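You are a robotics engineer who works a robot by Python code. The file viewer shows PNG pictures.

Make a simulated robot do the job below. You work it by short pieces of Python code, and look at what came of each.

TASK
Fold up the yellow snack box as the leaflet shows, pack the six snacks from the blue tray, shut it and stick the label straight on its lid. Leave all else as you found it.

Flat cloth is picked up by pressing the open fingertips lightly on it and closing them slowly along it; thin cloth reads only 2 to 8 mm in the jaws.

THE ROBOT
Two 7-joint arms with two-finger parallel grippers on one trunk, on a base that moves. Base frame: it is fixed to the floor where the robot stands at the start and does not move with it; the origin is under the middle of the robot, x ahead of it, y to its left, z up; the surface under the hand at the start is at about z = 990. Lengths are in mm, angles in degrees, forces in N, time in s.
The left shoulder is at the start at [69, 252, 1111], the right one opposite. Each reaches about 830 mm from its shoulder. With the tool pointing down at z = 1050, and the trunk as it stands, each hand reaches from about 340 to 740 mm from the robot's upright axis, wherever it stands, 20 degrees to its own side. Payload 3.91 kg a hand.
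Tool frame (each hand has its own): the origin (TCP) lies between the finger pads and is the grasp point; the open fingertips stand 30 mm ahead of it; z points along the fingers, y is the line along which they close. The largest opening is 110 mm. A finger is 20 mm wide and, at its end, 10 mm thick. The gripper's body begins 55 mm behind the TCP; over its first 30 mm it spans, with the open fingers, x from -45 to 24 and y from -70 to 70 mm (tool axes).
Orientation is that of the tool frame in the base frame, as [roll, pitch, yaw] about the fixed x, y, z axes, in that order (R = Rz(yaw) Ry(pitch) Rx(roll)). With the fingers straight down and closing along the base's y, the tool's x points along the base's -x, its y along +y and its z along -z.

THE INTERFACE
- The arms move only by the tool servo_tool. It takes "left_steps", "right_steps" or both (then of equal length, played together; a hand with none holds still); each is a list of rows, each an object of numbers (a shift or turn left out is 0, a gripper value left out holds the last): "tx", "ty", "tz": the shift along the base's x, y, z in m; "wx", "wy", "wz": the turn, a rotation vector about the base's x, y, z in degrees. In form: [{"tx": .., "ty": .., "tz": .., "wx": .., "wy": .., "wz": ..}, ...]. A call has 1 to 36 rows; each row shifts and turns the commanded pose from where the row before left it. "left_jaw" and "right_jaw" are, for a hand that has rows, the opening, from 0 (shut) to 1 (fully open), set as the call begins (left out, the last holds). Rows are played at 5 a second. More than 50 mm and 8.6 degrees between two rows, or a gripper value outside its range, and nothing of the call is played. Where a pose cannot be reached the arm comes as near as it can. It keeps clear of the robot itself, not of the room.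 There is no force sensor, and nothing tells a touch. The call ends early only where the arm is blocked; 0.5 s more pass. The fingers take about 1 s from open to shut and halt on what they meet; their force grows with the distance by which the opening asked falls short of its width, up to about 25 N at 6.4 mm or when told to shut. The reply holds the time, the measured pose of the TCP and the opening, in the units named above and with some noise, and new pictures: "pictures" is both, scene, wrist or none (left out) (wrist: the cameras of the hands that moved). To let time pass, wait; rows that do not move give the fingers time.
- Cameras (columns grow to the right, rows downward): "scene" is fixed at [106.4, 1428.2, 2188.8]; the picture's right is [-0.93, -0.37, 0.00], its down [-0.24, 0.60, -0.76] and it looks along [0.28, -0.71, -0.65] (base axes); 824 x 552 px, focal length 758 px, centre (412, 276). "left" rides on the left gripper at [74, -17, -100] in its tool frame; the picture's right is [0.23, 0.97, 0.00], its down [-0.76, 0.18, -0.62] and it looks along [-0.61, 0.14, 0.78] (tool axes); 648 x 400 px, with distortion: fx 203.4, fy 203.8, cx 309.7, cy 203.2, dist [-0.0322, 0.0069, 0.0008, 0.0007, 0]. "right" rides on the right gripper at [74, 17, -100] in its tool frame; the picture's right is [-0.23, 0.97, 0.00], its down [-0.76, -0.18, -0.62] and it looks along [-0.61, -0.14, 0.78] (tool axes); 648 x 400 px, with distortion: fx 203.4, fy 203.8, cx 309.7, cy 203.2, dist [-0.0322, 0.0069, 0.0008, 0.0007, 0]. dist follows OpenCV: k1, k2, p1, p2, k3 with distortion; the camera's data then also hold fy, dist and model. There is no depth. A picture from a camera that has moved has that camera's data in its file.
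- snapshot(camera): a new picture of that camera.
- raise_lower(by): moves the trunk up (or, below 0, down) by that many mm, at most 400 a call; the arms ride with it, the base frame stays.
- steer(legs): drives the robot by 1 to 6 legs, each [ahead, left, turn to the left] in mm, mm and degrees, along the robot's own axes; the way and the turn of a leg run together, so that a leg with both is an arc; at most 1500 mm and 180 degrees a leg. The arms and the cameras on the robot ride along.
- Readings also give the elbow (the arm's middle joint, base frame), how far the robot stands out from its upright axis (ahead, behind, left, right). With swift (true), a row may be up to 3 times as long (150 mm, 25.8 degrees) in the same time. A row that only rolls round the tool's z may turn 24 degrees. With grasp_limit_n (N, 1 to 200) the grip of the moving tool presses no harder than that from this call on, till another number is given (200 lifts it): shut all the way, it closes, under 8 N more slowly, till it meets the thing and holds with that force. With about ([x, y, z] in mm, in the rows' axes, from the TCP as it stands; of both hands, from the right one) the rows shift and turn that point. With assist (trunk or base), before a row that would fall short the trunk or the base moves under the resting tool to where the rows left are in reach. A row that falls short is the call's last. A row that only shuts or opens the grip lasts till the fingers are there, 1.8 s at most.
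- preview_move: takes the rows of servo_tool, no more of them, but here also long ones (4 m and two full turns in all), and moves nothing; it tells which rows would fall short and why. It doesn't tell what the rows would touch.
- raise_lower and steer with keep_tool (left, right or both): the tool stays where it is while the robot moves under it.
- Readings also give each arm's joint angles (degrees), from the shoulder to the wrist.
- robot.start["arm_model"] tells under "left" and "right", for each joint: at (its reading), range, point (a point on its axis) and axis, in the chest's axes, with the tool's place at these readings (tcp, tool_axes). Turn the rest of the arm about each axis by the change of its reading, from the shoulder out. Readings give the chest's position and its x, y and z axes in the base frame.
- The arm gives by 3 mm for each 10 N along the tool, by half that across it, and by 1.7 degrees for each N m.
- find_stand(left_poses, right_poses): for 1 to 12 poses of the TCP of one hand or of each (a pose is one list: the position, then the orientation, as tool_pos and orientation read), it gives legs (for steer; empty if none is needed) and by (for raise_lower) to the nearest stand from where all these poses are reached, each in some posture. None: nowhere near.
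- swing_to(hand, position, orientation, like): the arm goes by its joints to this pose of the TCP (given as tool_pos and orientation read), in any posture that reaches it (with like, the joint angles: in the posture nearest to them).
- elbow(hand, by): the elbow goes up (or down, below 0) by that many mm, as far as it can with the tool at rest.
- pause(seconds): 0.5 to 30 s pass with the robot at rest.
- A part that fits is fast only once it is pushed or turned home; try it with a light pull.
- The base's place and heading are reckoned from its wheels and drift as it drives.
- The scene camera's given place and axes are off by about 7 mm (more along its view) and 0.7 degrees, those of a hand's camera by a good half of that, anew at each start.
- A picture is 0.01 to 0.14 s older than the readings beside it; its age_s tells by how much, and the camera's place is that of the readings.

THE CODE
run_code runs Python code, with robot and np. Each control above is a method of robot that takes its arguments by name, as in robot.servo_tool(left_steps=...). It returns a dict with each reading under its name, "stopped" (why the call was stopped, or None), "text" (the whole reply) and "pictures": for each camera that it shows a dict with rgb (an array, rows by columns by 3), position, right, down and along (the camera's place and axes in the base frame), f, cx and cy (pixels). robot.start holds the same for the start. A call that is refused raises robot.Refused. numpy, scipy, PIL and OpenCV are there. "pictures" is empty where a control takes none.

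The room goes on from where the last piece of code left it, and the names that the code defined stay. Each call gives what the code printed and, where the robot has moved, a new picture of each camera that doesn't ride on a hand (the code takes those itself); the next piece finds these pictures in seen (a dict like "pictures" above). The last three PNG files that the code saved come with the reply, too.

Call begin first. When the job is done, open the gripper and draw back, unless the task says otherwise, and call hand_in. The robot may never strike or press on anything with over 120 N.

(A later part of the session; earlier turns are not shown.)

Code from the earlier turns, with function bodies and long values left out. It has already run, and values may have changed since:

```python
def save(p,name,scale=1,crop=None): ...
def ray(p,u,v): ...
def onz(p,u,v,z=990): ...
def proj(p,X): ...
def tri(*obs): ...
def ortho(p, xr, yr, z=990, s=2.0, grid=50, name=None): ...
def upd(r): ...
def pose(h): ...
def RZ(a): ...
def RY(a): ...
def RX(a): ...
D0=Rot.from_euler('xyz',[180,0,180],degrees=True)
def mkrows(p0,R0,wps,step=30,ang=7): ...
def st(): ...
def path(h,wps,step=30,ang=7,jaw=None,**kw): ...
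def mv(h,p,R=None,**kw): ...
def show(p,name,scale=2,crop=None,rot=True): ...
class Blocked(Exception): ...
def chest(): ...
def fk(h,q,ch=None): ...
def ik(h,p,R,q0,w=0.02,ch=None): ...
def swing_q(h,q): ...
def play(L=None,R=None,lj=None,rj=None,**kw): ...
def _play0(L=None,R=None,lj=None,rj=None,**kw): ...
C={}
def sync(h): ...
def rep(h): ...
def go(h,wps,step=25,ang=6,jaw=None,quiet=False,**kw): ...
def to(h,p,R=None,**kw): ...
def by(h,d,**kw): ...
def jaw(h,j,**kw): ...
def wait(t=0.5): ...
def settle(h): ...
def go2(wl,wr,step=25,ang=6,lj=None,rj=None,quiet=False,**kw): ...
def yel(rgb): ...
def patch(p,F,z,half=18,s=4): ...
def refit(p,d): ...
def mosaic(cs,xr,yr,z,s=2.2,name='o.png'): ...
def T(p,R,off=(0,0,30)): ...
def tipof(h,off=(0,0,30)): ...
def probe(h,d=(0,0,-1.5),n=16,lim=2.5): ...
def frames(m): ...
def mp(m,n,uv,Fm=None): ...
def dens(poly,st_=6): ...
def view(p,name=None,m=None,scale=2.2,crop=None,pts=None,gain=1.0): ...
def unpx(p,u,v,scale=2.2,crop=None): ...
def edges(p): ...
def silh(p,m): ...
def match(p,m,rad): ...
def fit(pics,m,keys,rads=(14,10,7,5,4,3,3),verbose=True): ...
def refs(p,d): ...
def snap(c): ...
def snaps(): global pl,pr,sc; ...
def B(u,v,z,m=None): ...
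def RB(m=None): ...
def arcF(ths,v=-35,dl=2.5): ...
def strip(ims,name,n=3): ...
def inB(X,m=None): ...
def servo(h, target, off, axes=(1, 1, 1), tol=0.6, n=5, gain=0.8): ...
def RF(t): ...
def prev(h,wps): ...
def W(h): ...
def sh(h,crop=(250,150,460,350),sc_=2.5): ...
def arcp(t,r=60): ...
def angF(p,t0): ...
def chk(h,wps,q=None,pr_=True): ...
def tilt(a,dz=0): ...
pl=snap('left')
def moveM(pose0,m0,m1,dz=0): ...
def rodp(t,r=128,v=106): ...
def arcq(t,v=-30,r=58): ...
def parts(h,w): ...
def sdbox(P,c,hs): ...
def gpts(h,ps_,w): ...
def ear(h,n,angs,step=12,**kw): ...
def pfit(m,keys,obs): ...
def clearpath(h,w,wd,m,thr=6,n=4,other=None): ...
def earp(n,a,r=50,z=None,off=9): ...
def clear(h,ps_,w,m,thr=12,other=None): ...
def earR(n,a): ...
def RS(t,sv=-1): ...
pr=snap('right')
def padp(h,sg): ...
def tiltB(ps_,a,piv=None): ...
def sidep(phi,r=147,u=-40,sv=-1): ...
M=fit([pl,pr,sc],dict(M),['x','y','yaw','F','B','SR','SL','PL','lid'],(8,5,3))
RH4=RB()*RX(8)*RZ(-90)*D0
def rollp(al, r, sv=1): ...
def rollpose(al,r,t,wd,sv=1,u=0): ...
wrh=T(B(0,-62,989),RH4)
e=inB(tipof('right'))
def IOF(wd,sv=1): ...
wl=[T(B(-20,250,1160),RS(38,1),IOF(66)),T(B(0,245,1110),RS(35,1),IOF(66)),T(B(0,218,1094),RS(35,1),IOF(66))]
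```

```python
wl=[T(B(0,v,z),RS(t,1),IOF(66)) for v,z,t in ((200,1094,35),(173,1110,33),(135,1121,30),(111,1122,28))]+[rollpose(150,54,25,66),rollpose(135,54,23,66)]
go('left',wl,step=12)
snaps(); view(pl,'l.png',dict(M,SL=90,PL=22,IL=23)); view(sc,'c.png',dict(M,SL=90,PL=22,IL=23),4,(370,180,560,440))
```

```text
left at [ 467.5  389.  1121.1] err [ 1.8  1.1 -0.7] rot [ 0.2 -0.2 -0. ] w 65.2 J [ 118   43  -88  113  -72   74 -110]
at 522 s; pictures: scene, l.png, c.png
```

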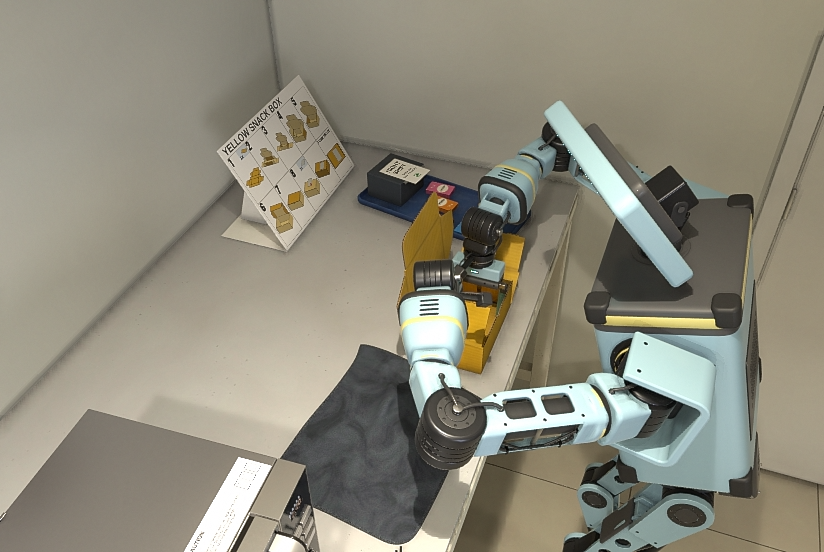

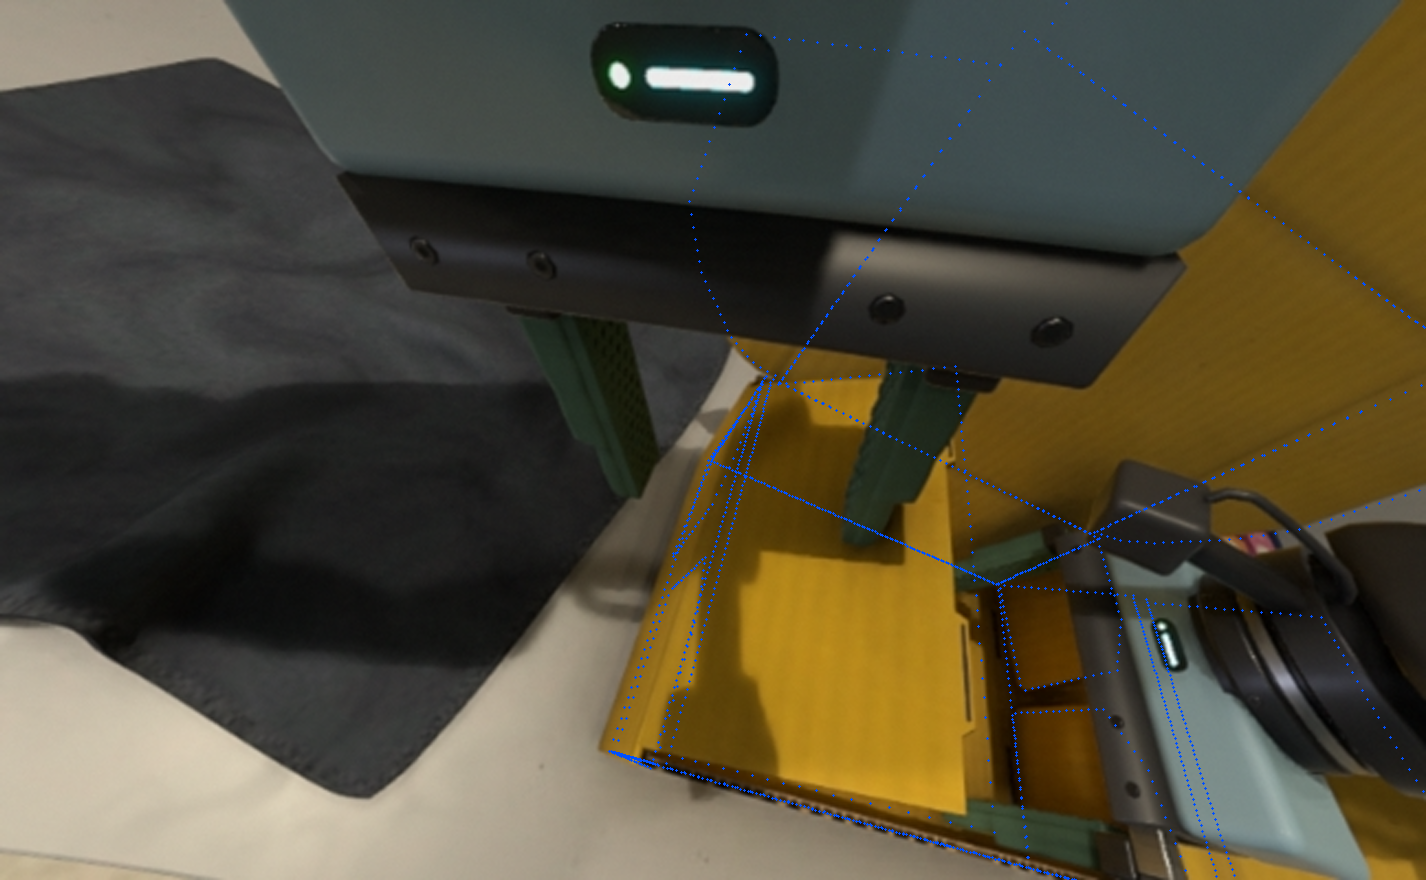

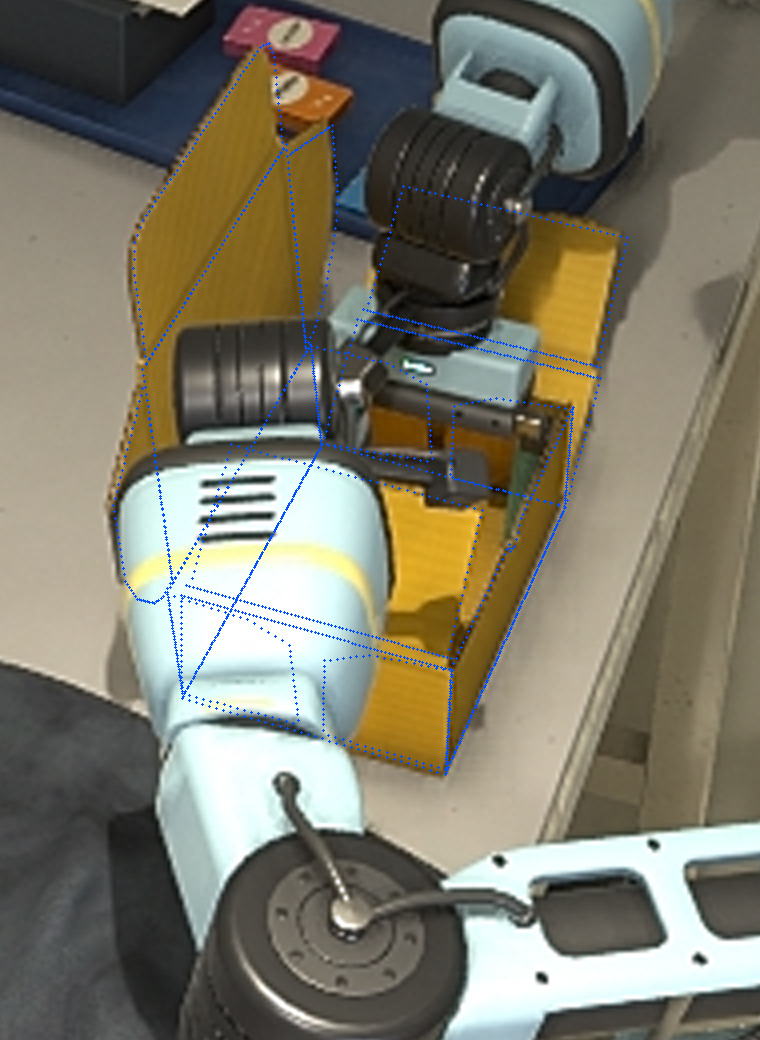

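```python
def outer(ps_,wd,sv=1): return np.round(inB(ps_[0]+ps_[1].apply([0,sv*wd/2,30])),1)
wl=[rollpose(120,54,22,66),rollpose(105,53,20,66),rollpose(90,52,18,66),rollpose(78,52,17,66)]
print([outer(w,66) for w in wl])
go('left',wl,step=8)
print(outer(pose('left'),W('left')))
snaps(); m=dict(M,SL=88,PL=50,IL=52); view(pl,'l.png',m); view(pl,'l1.png',None,3.5,(200,100,500,400))
```

```text
[array([  -0. ,  132.8, 1071.6]), array([   0. ,  119.6, 1064.3]), array([   0. ,  119.3, 1052.8]), array([   0. ,  120.5, 1043.1])]
left at [ 466.1  362.6 1080.3] err [ 0.4 -0.6 -1.1] rot [-0.1  0.1 -0. ] w 66.1 J [ 116   37  -93  112  -78   73 -105]
[   0.3  119.9 1041.9]
at 524 s; pictures: scene, l.png, l1.png
```

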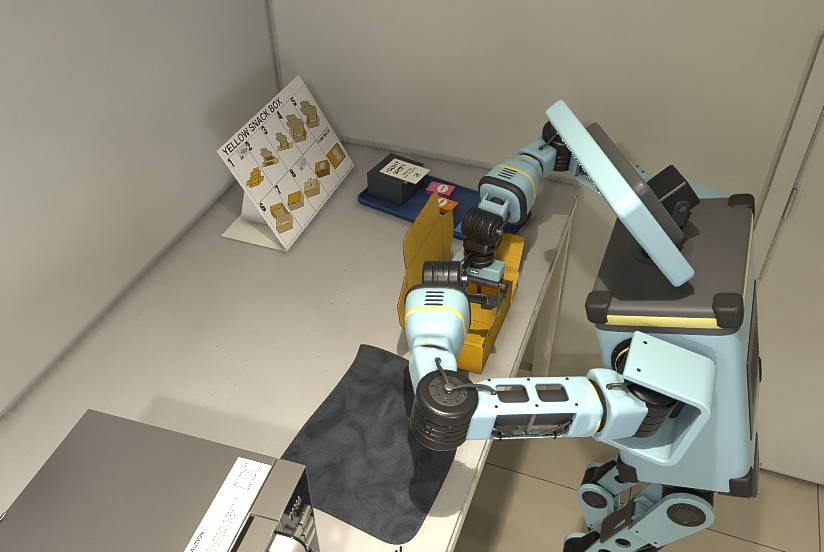

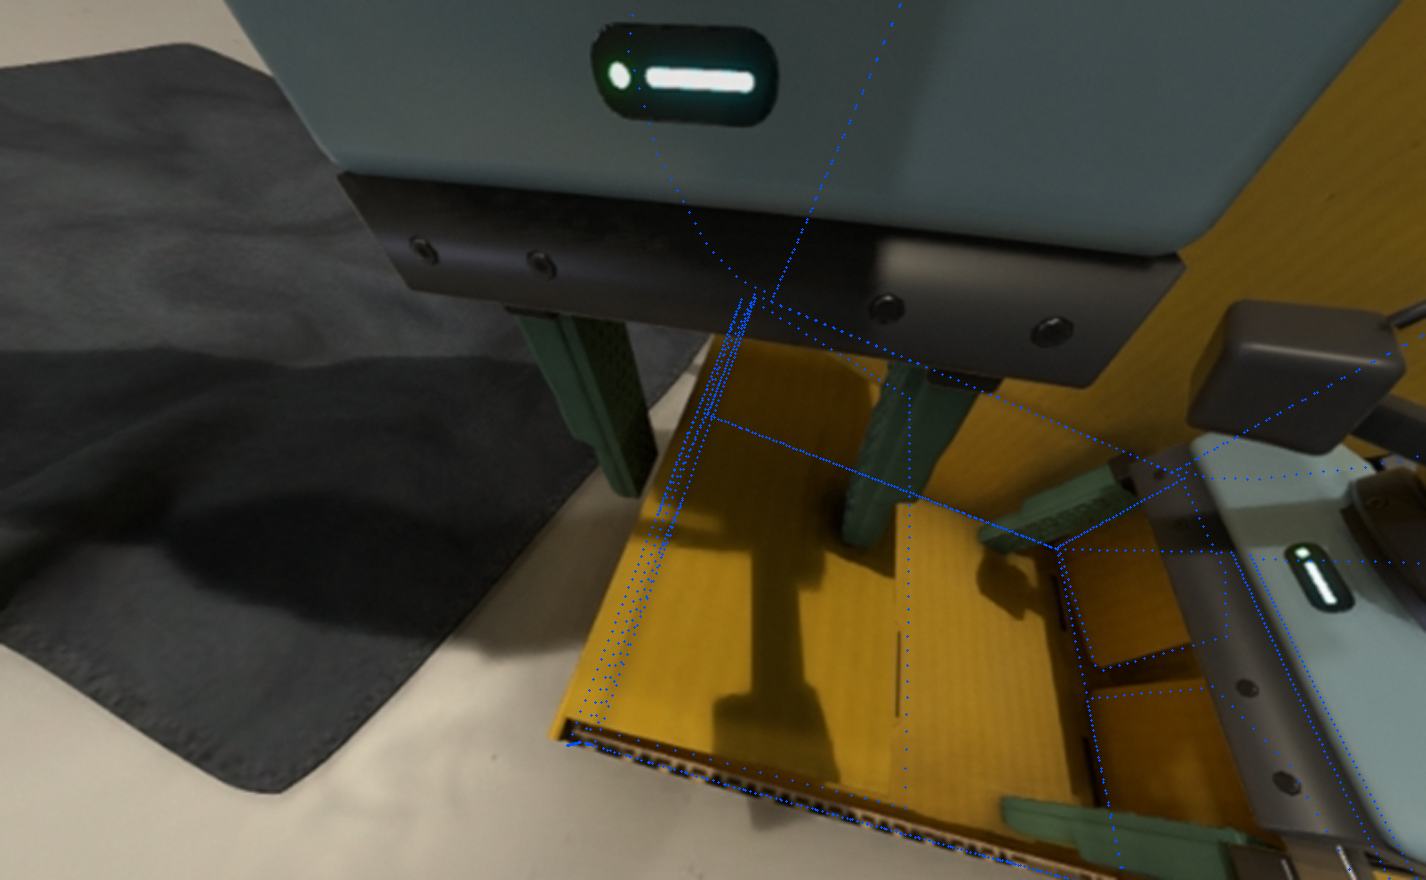

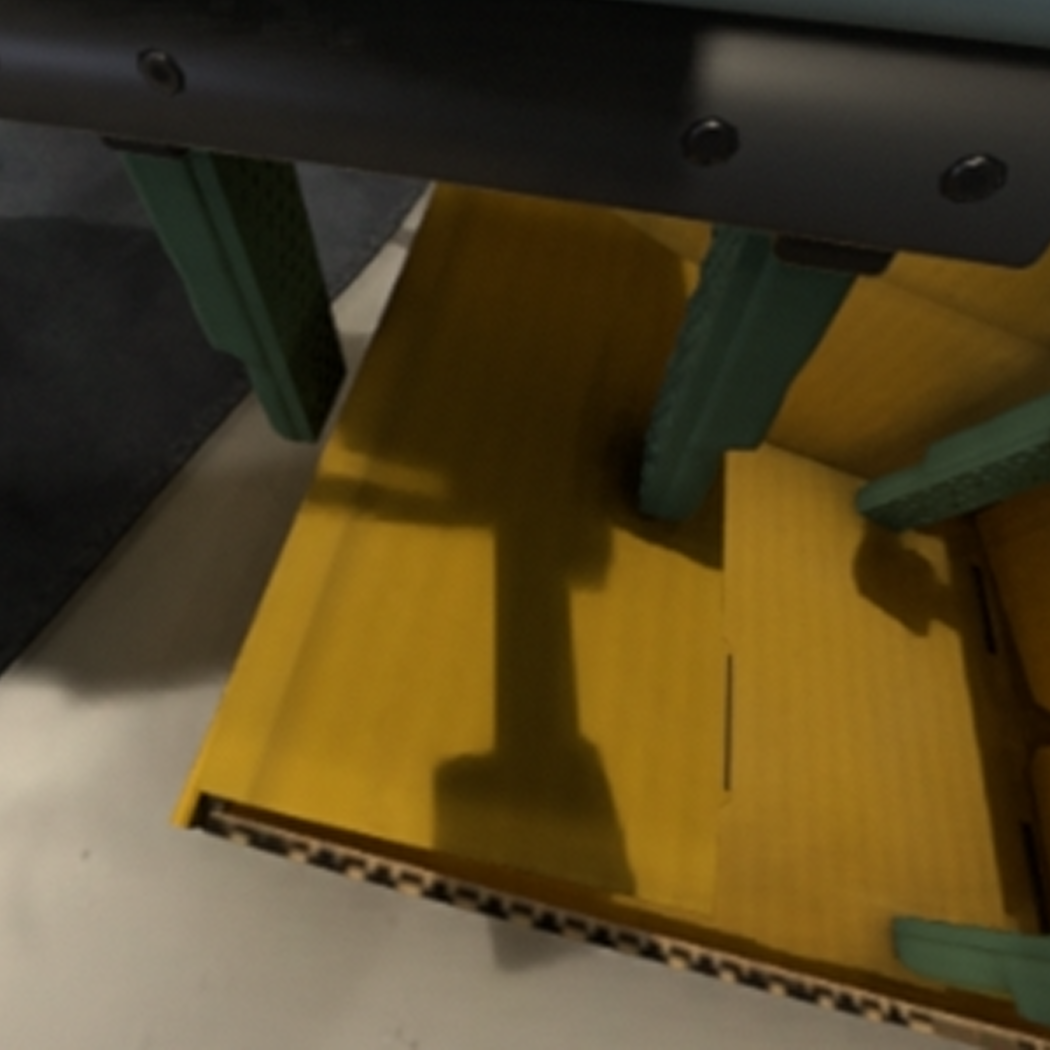

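```python
def rollstep(h,al,r,t,sv,vout=116,u=0):
    v,z=rollp(al,r,1); v-=1.2*np.cos(np.radians(al))
    wd=(vout-v)/np.cos(np.radians(t))
    ps_=rollpose(al,r,t,wd,sv,u)
    go(h,[ps_],step=6,quiet=True)
    if W(h)-wd>3.2: jaw(h,wd/110)
    p,R=pose(h); w=W(h)
    print(al,'w %.1f/%.1f'%(w,wd),'inner',np.round(inB(p+R.apply([0,-sv*w/2,30])),1),'outer',outer((p,R),w,sv),'err',np.round(p-C[h][0],1))
for a in ((65,53,15),(55,54,13),(45,55,12),(35,56,10)):
    rollstep('left',*a,1)
snaps(); m=dict(M,SL=90,PL=70,IL=75); view(pl,'l.png',m); view(pl,'l1.png',None,3.5,(200,100,500,400),gain=1.4)
```

```text
65 w 58.8/58.0 inner [   1.    60.6 1050.3] outer [   0.9  117.4 1035.1] err [ 0.9  1.  -0.5]
55 w 53.6/53.8 inner [   1.3   65.8 1040.1] outer [   1.1  118.1 1028.4] err [ 1.2  1.9 -1.7]
45 w 48.7/48.3 inner [   1.3   70.1 1032.5] outer [   1.3  117.7 1022.3] err [ 1.3  1.5 -1.6]
35 w 41.1/41.2 inner [   1.4   78.1 1025.4] outer [   1.2  118.6 1018.4] err [ 1.2  2.6 -1.3]
at 529 s; pictures: scene, l.png, l1.png
```

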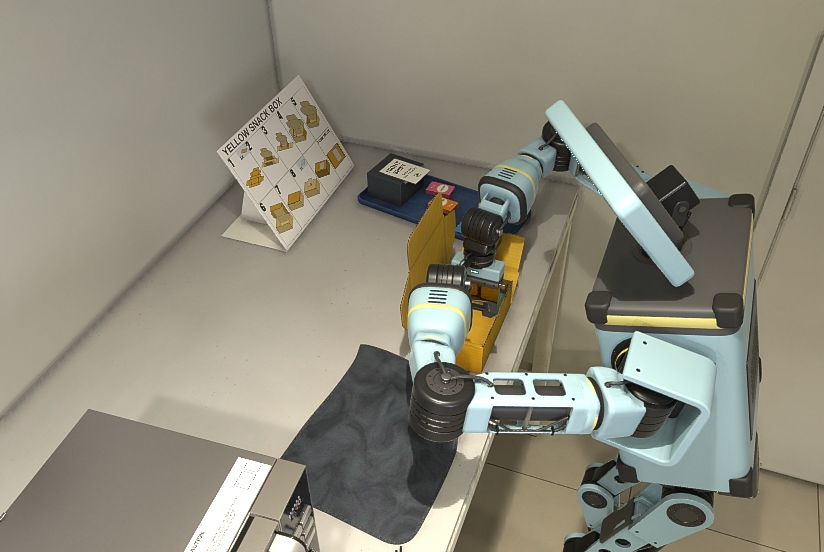

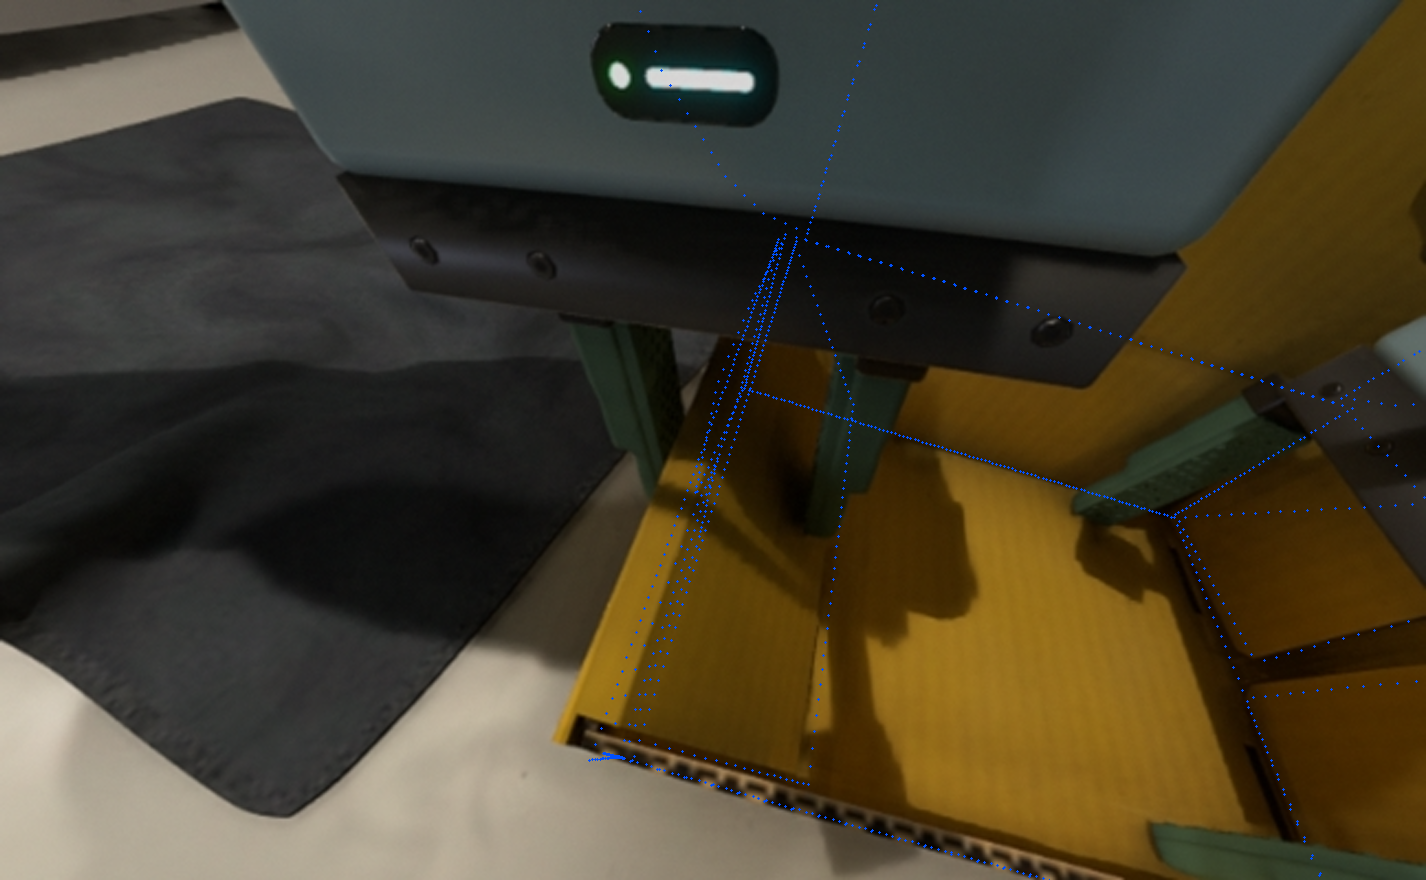

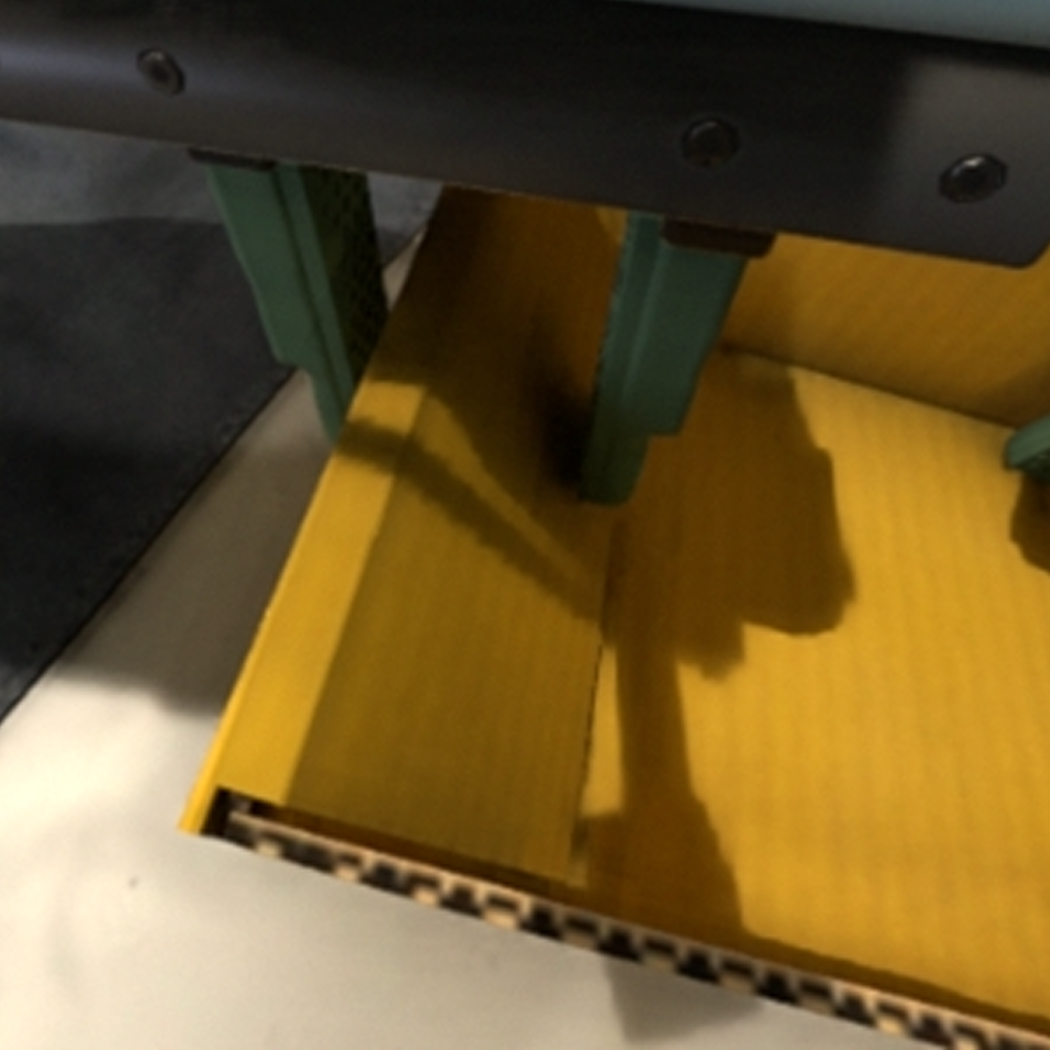

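```python
for a in ((27,57,8),(19,58,5),(11,58,2)):
    rollstep('left',*a,1,vout=113.5)
snaps(); view(pl,'l0.png',None,3.5,(200,100,500,400),gain=1.4)
go('left',[T(B(0,107.5,1014),RB()*D0)],step=4)
jaw('left',0); rep('left'); print(inB(tipof('left')))
snaps(); view(pl,'l1.png',None,3.5,(200,100,500,400),gain=1.4)
```

```text
27 w 33.4/32.3 inner [   0.7   82.8 1019.9] outer [   0.7  115.9 1015.4] err [ 0.8  1.7 -1.8]
19 w 26.8/25.1 inner [   1.    90.  1016.4] outer [   1.   116.7 1014.2] err [ 0.9  2.3 -1.1]
11 w 24.3/17.3 inner [   1.7   92.3 1016.5] outer [   1.7  116.5 1015.5] err [ 1.6 -0.3  1. ]
left at [ 467.3  370.7 1046.2] err [ 1.6 -2.2  2.2] rot [-1.4 -0.3  0.3] w 24.2 J [ 118   29 -100  109  -82   81 -101]
left at [ 467.3  370.7 1046.3] err [ 1.6 -2.2  2.3] rot [-1.4 -0.3  0.3] w 24.2 J [ 118   29 -100  109  -82   81 -101]
[   1.7  104.5 1016.3]
at 534 s; pictures: scene, l0.png, l1.png
```

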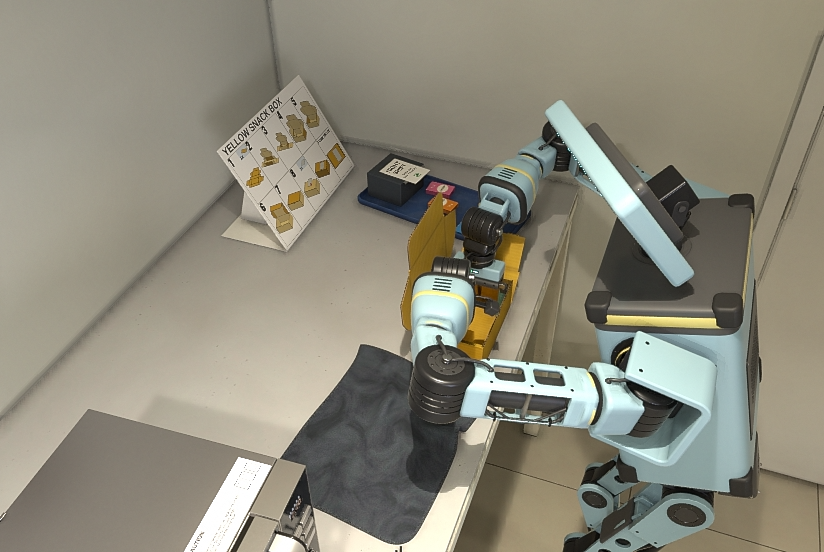

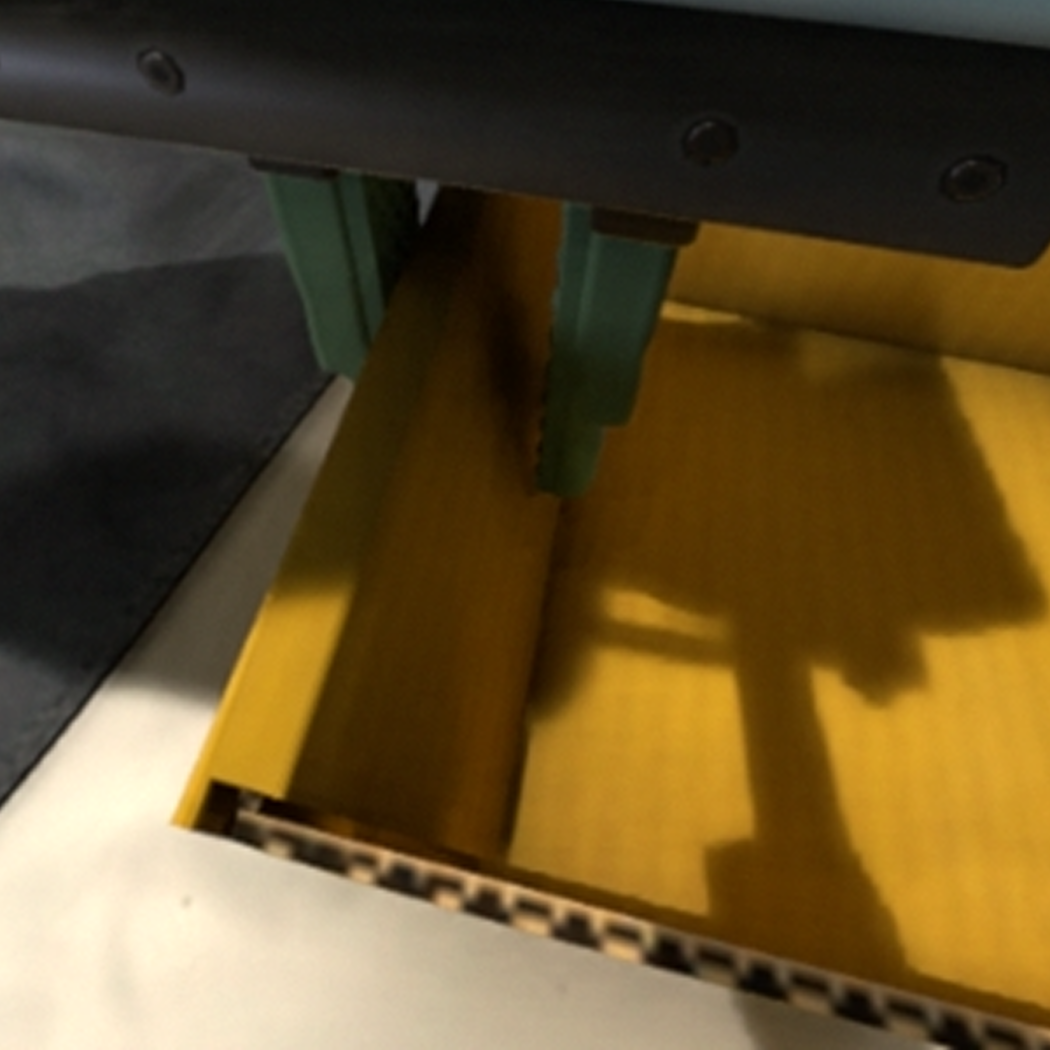

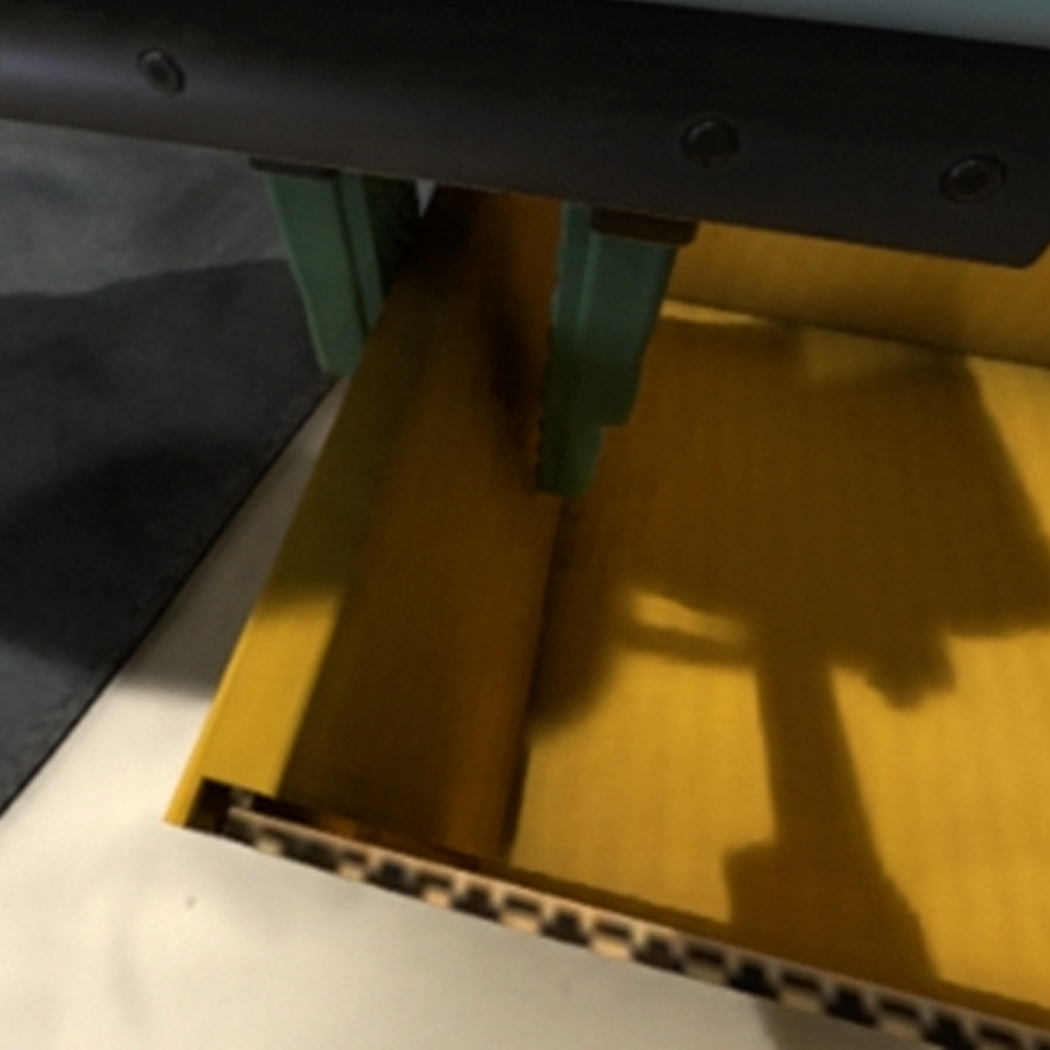

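```python
def pads(h,sv):
    p,R=pose(h); w=W(h)
    print('w %.1f'%w,'inner',np.round(inB(p+R.apply([0,-sv*w/2,30])),1),'outer',outer((p,R),w,sv),'err',np.round(p-C[h][0],1),'tilt %.1f'%np.degrees(np.arcsin(-sv*RB().inv().apply(R.apply([0,0,1]))[1])))
for v,z,t in ((106,1017,3),(106.5,1017.5,6),(107,1018,9)):
    go('left',[T(B(0,v,z),RS(t,1))],step=3,ang=2,quiet=True); pads('left',1)
snaps(); view(pl,'l1.png',None,3.5,(200,100,500,400),gain=1.4)
```

```text
w 19.5 inner [   0.9   98.3 1017.7] outer [   0.8  117.7 1016.6] err [0.8 2.1 0.1] tilt 3.2
w 15.2 inner [   0.1  100.9 1018.5] outer [   0.1  116.  1017. ] err [-0.   1.8  0.3] tilt 5.8
w 14.4 inner [   0.2  101.  1019.8] outer [   0.2  115.3 1018.2] err [ 0.1 -0.1  1.2] tilt 6.5
at 537 s; pictures: scene, l1.png
```

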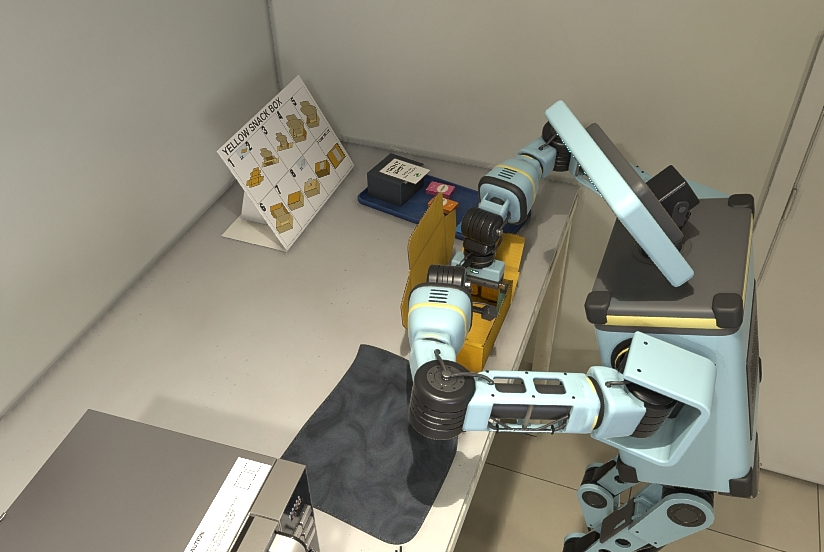

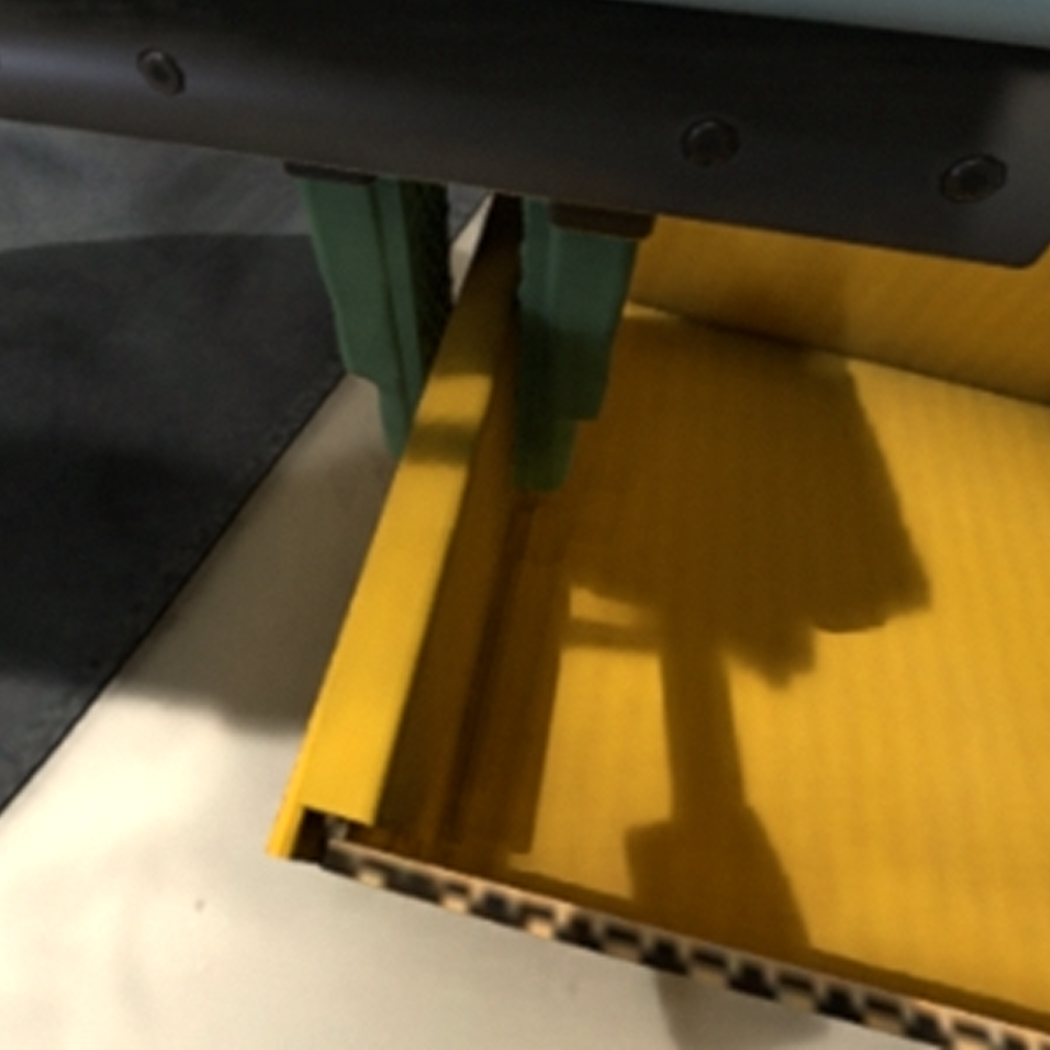

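```python
for v,z,t in ((108,1018.5,5),(109,1018.5,3),(109.5,1018.5,1),(110,1018.5,0)):
    go('left',[T(B(0,v,z),RS(t,1))],step=3,ang=2,quiet=True); pads('left',1)
snaps(); view(pl,'l1.png',None,3.5,(200,100,500,400),gain=1.4)
```

```text
w 13.2 inner [   0.3  102.  1019.6] outer [   0.3  115.2 1018.6] err [0.3 0.4 0.6] tilt 4.7
w 12.1 inner [  -0.9  103.3 1017.5] outer [  -1.   115.4 1016.9] err [-1.   0.3 -1.3] tilt 2.9
w 10.3 inner [   1.7  104.8 1018.3] outer [   1.7  115.1 1018.1] err [ 1.7  0.3 -0.3] tilt 0.7
w 10.1 inner [   1.7  105.1 1018.2] outer [   1.6  115.2 1018.2] err [ 1.6  0.4 -0.3] tilt 0.4
at 539 s; pictures: scene, l1.png
```

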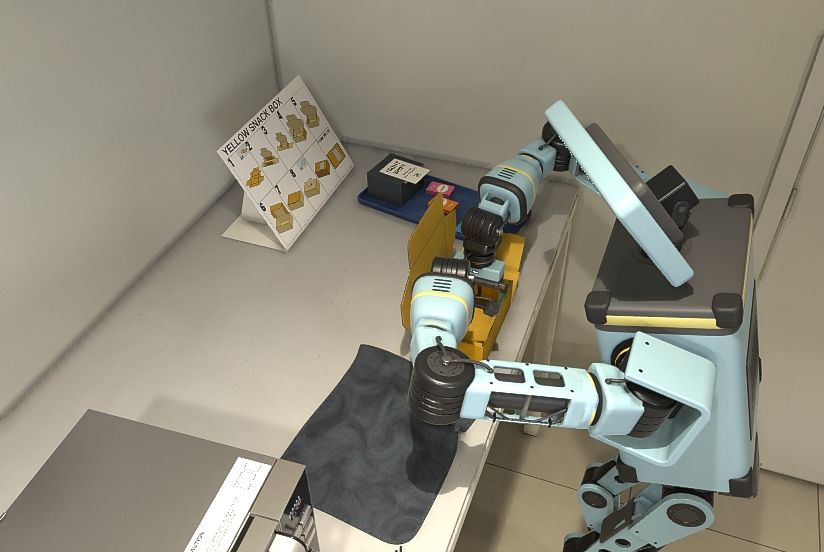

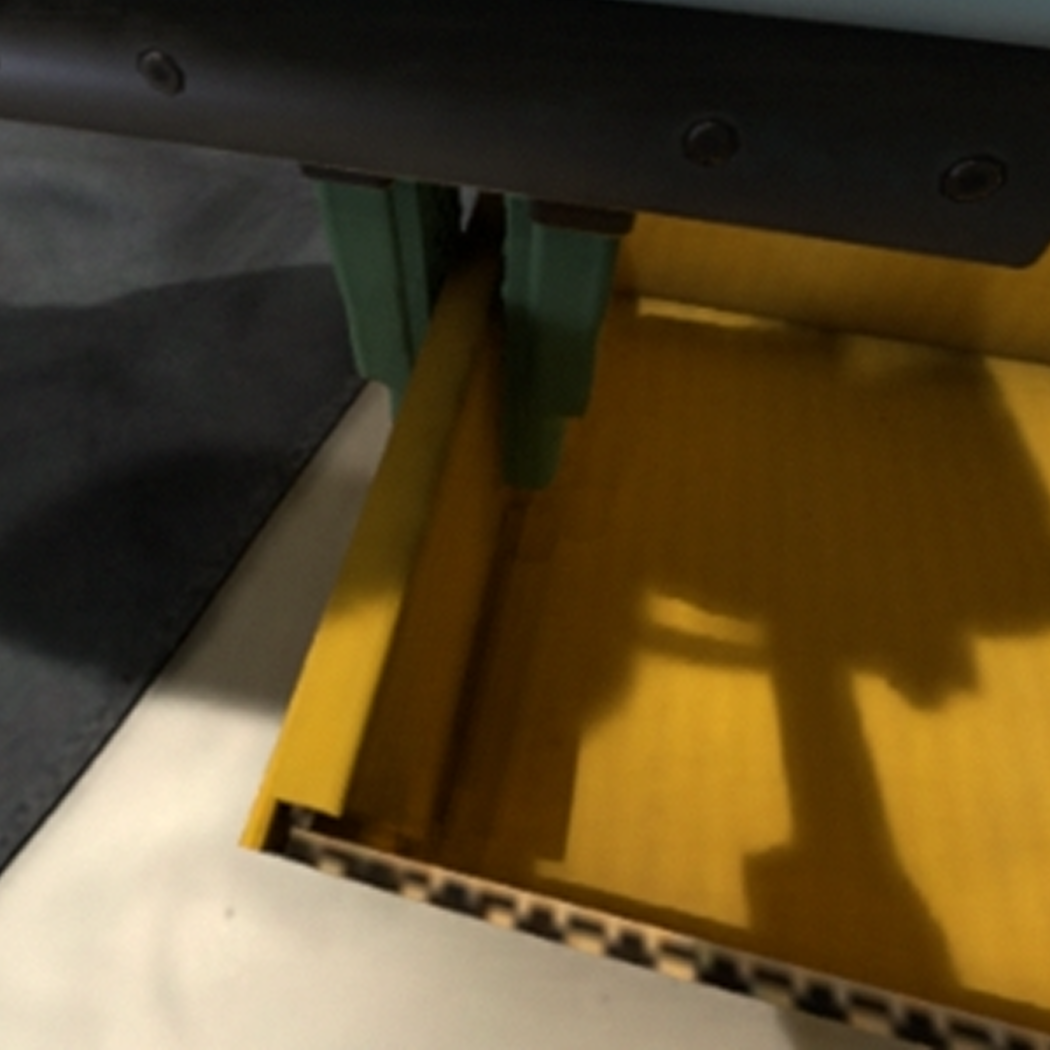

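```python
jaw('left',26/110); pads('left',1)
snaps(); view(pl,'l1.png',None,3.5,(200,100,500,400),gain=1.6); view(sc,'c.png',None,5,(400,250,540,400))
```

```text
w 25.7 inner [   1.5   96.3 1017.3] outer [   1.4  122.  1017.3] err [ 1.5 -0.9 -1.2] tilt -0.1
at 540 s; pictures: scene, l1.png, c.png
```

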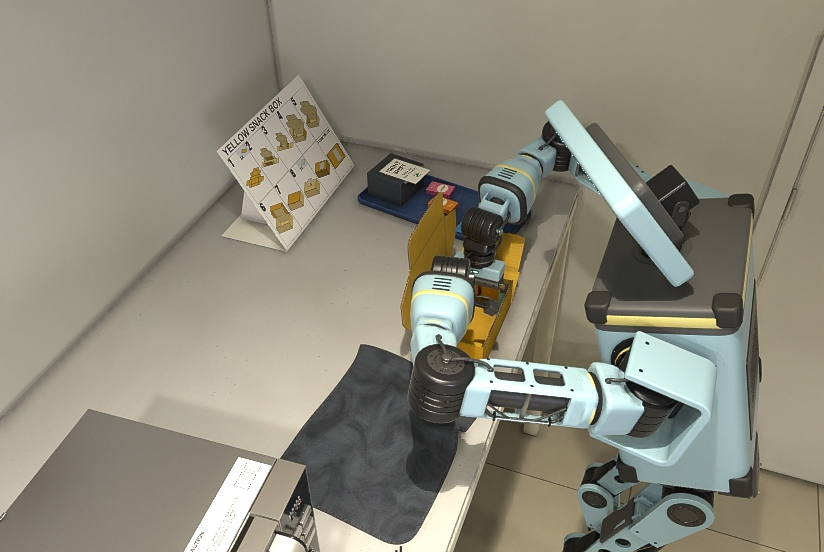

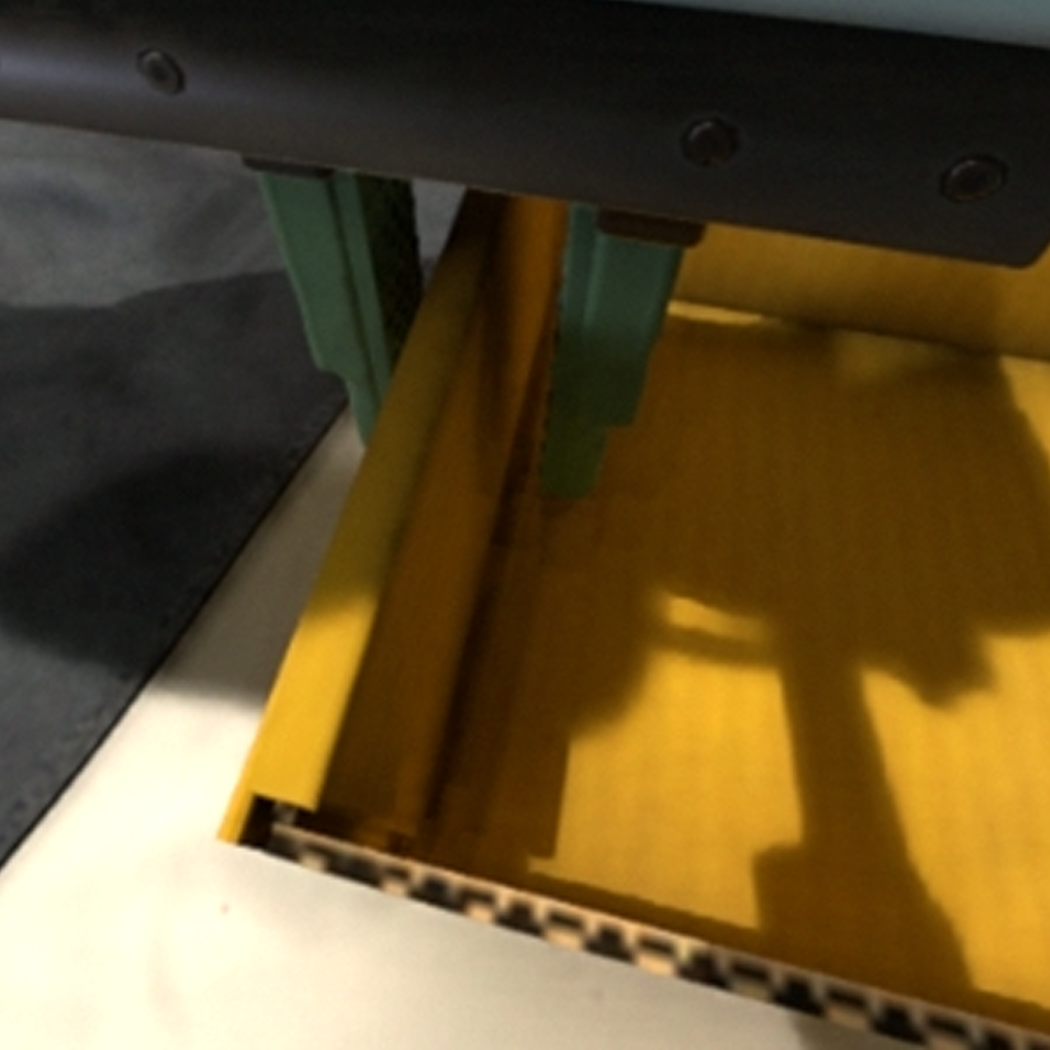

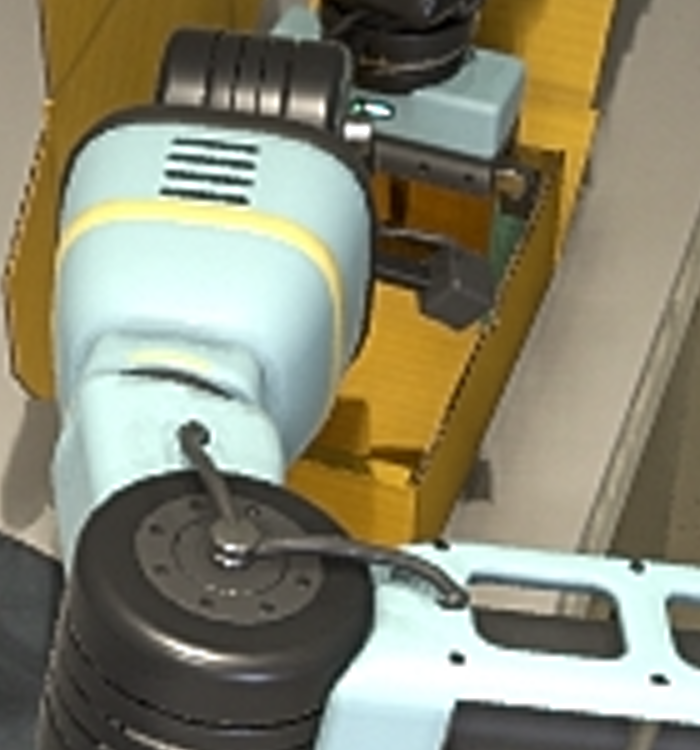

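```python
go('left',[T(B(0,109.5,1090),RB()*D0)],step=15)
jaw('left',0)
snaps(); view(pl,'l0.png',dict(M,B=89,SL=90,PL=90,IL=90),3.5,(200,100,500,400),gain=1.4)
for z in (1080,1076,1074,1072,1070,1068,1066):
    go('left',[T(B(0,109.5,z),RB()*D0)],step=3,quiet=True); print(z,np.round(inB(tipof('left')),1))
snaps(); view(pl,'l1.png',None,3.5,(200,100,500,400),gain=1.4)
```

```text
left at [ 467.7  375.5 1119.7] err [ 2.   0.6 -0.3] rot [0.2 0.  0.3] w 25.7 J [ 125   29  -96  107  -74   89 -102]
1080 [   2.3  109.  1079. ]
1076 [   1.7  110.6 1074.7]
1074 [   1.1  111.8 1073.8]
1072 [   1.1  111.8 1073.6]
1070 [   1.1  111.6 1073.4]
1068 [   1.1  111.6 1073.3]
1066 [   1.4  110.5 1072.3]
at 546 s; pictures: scene, l0.png, l1.png
```

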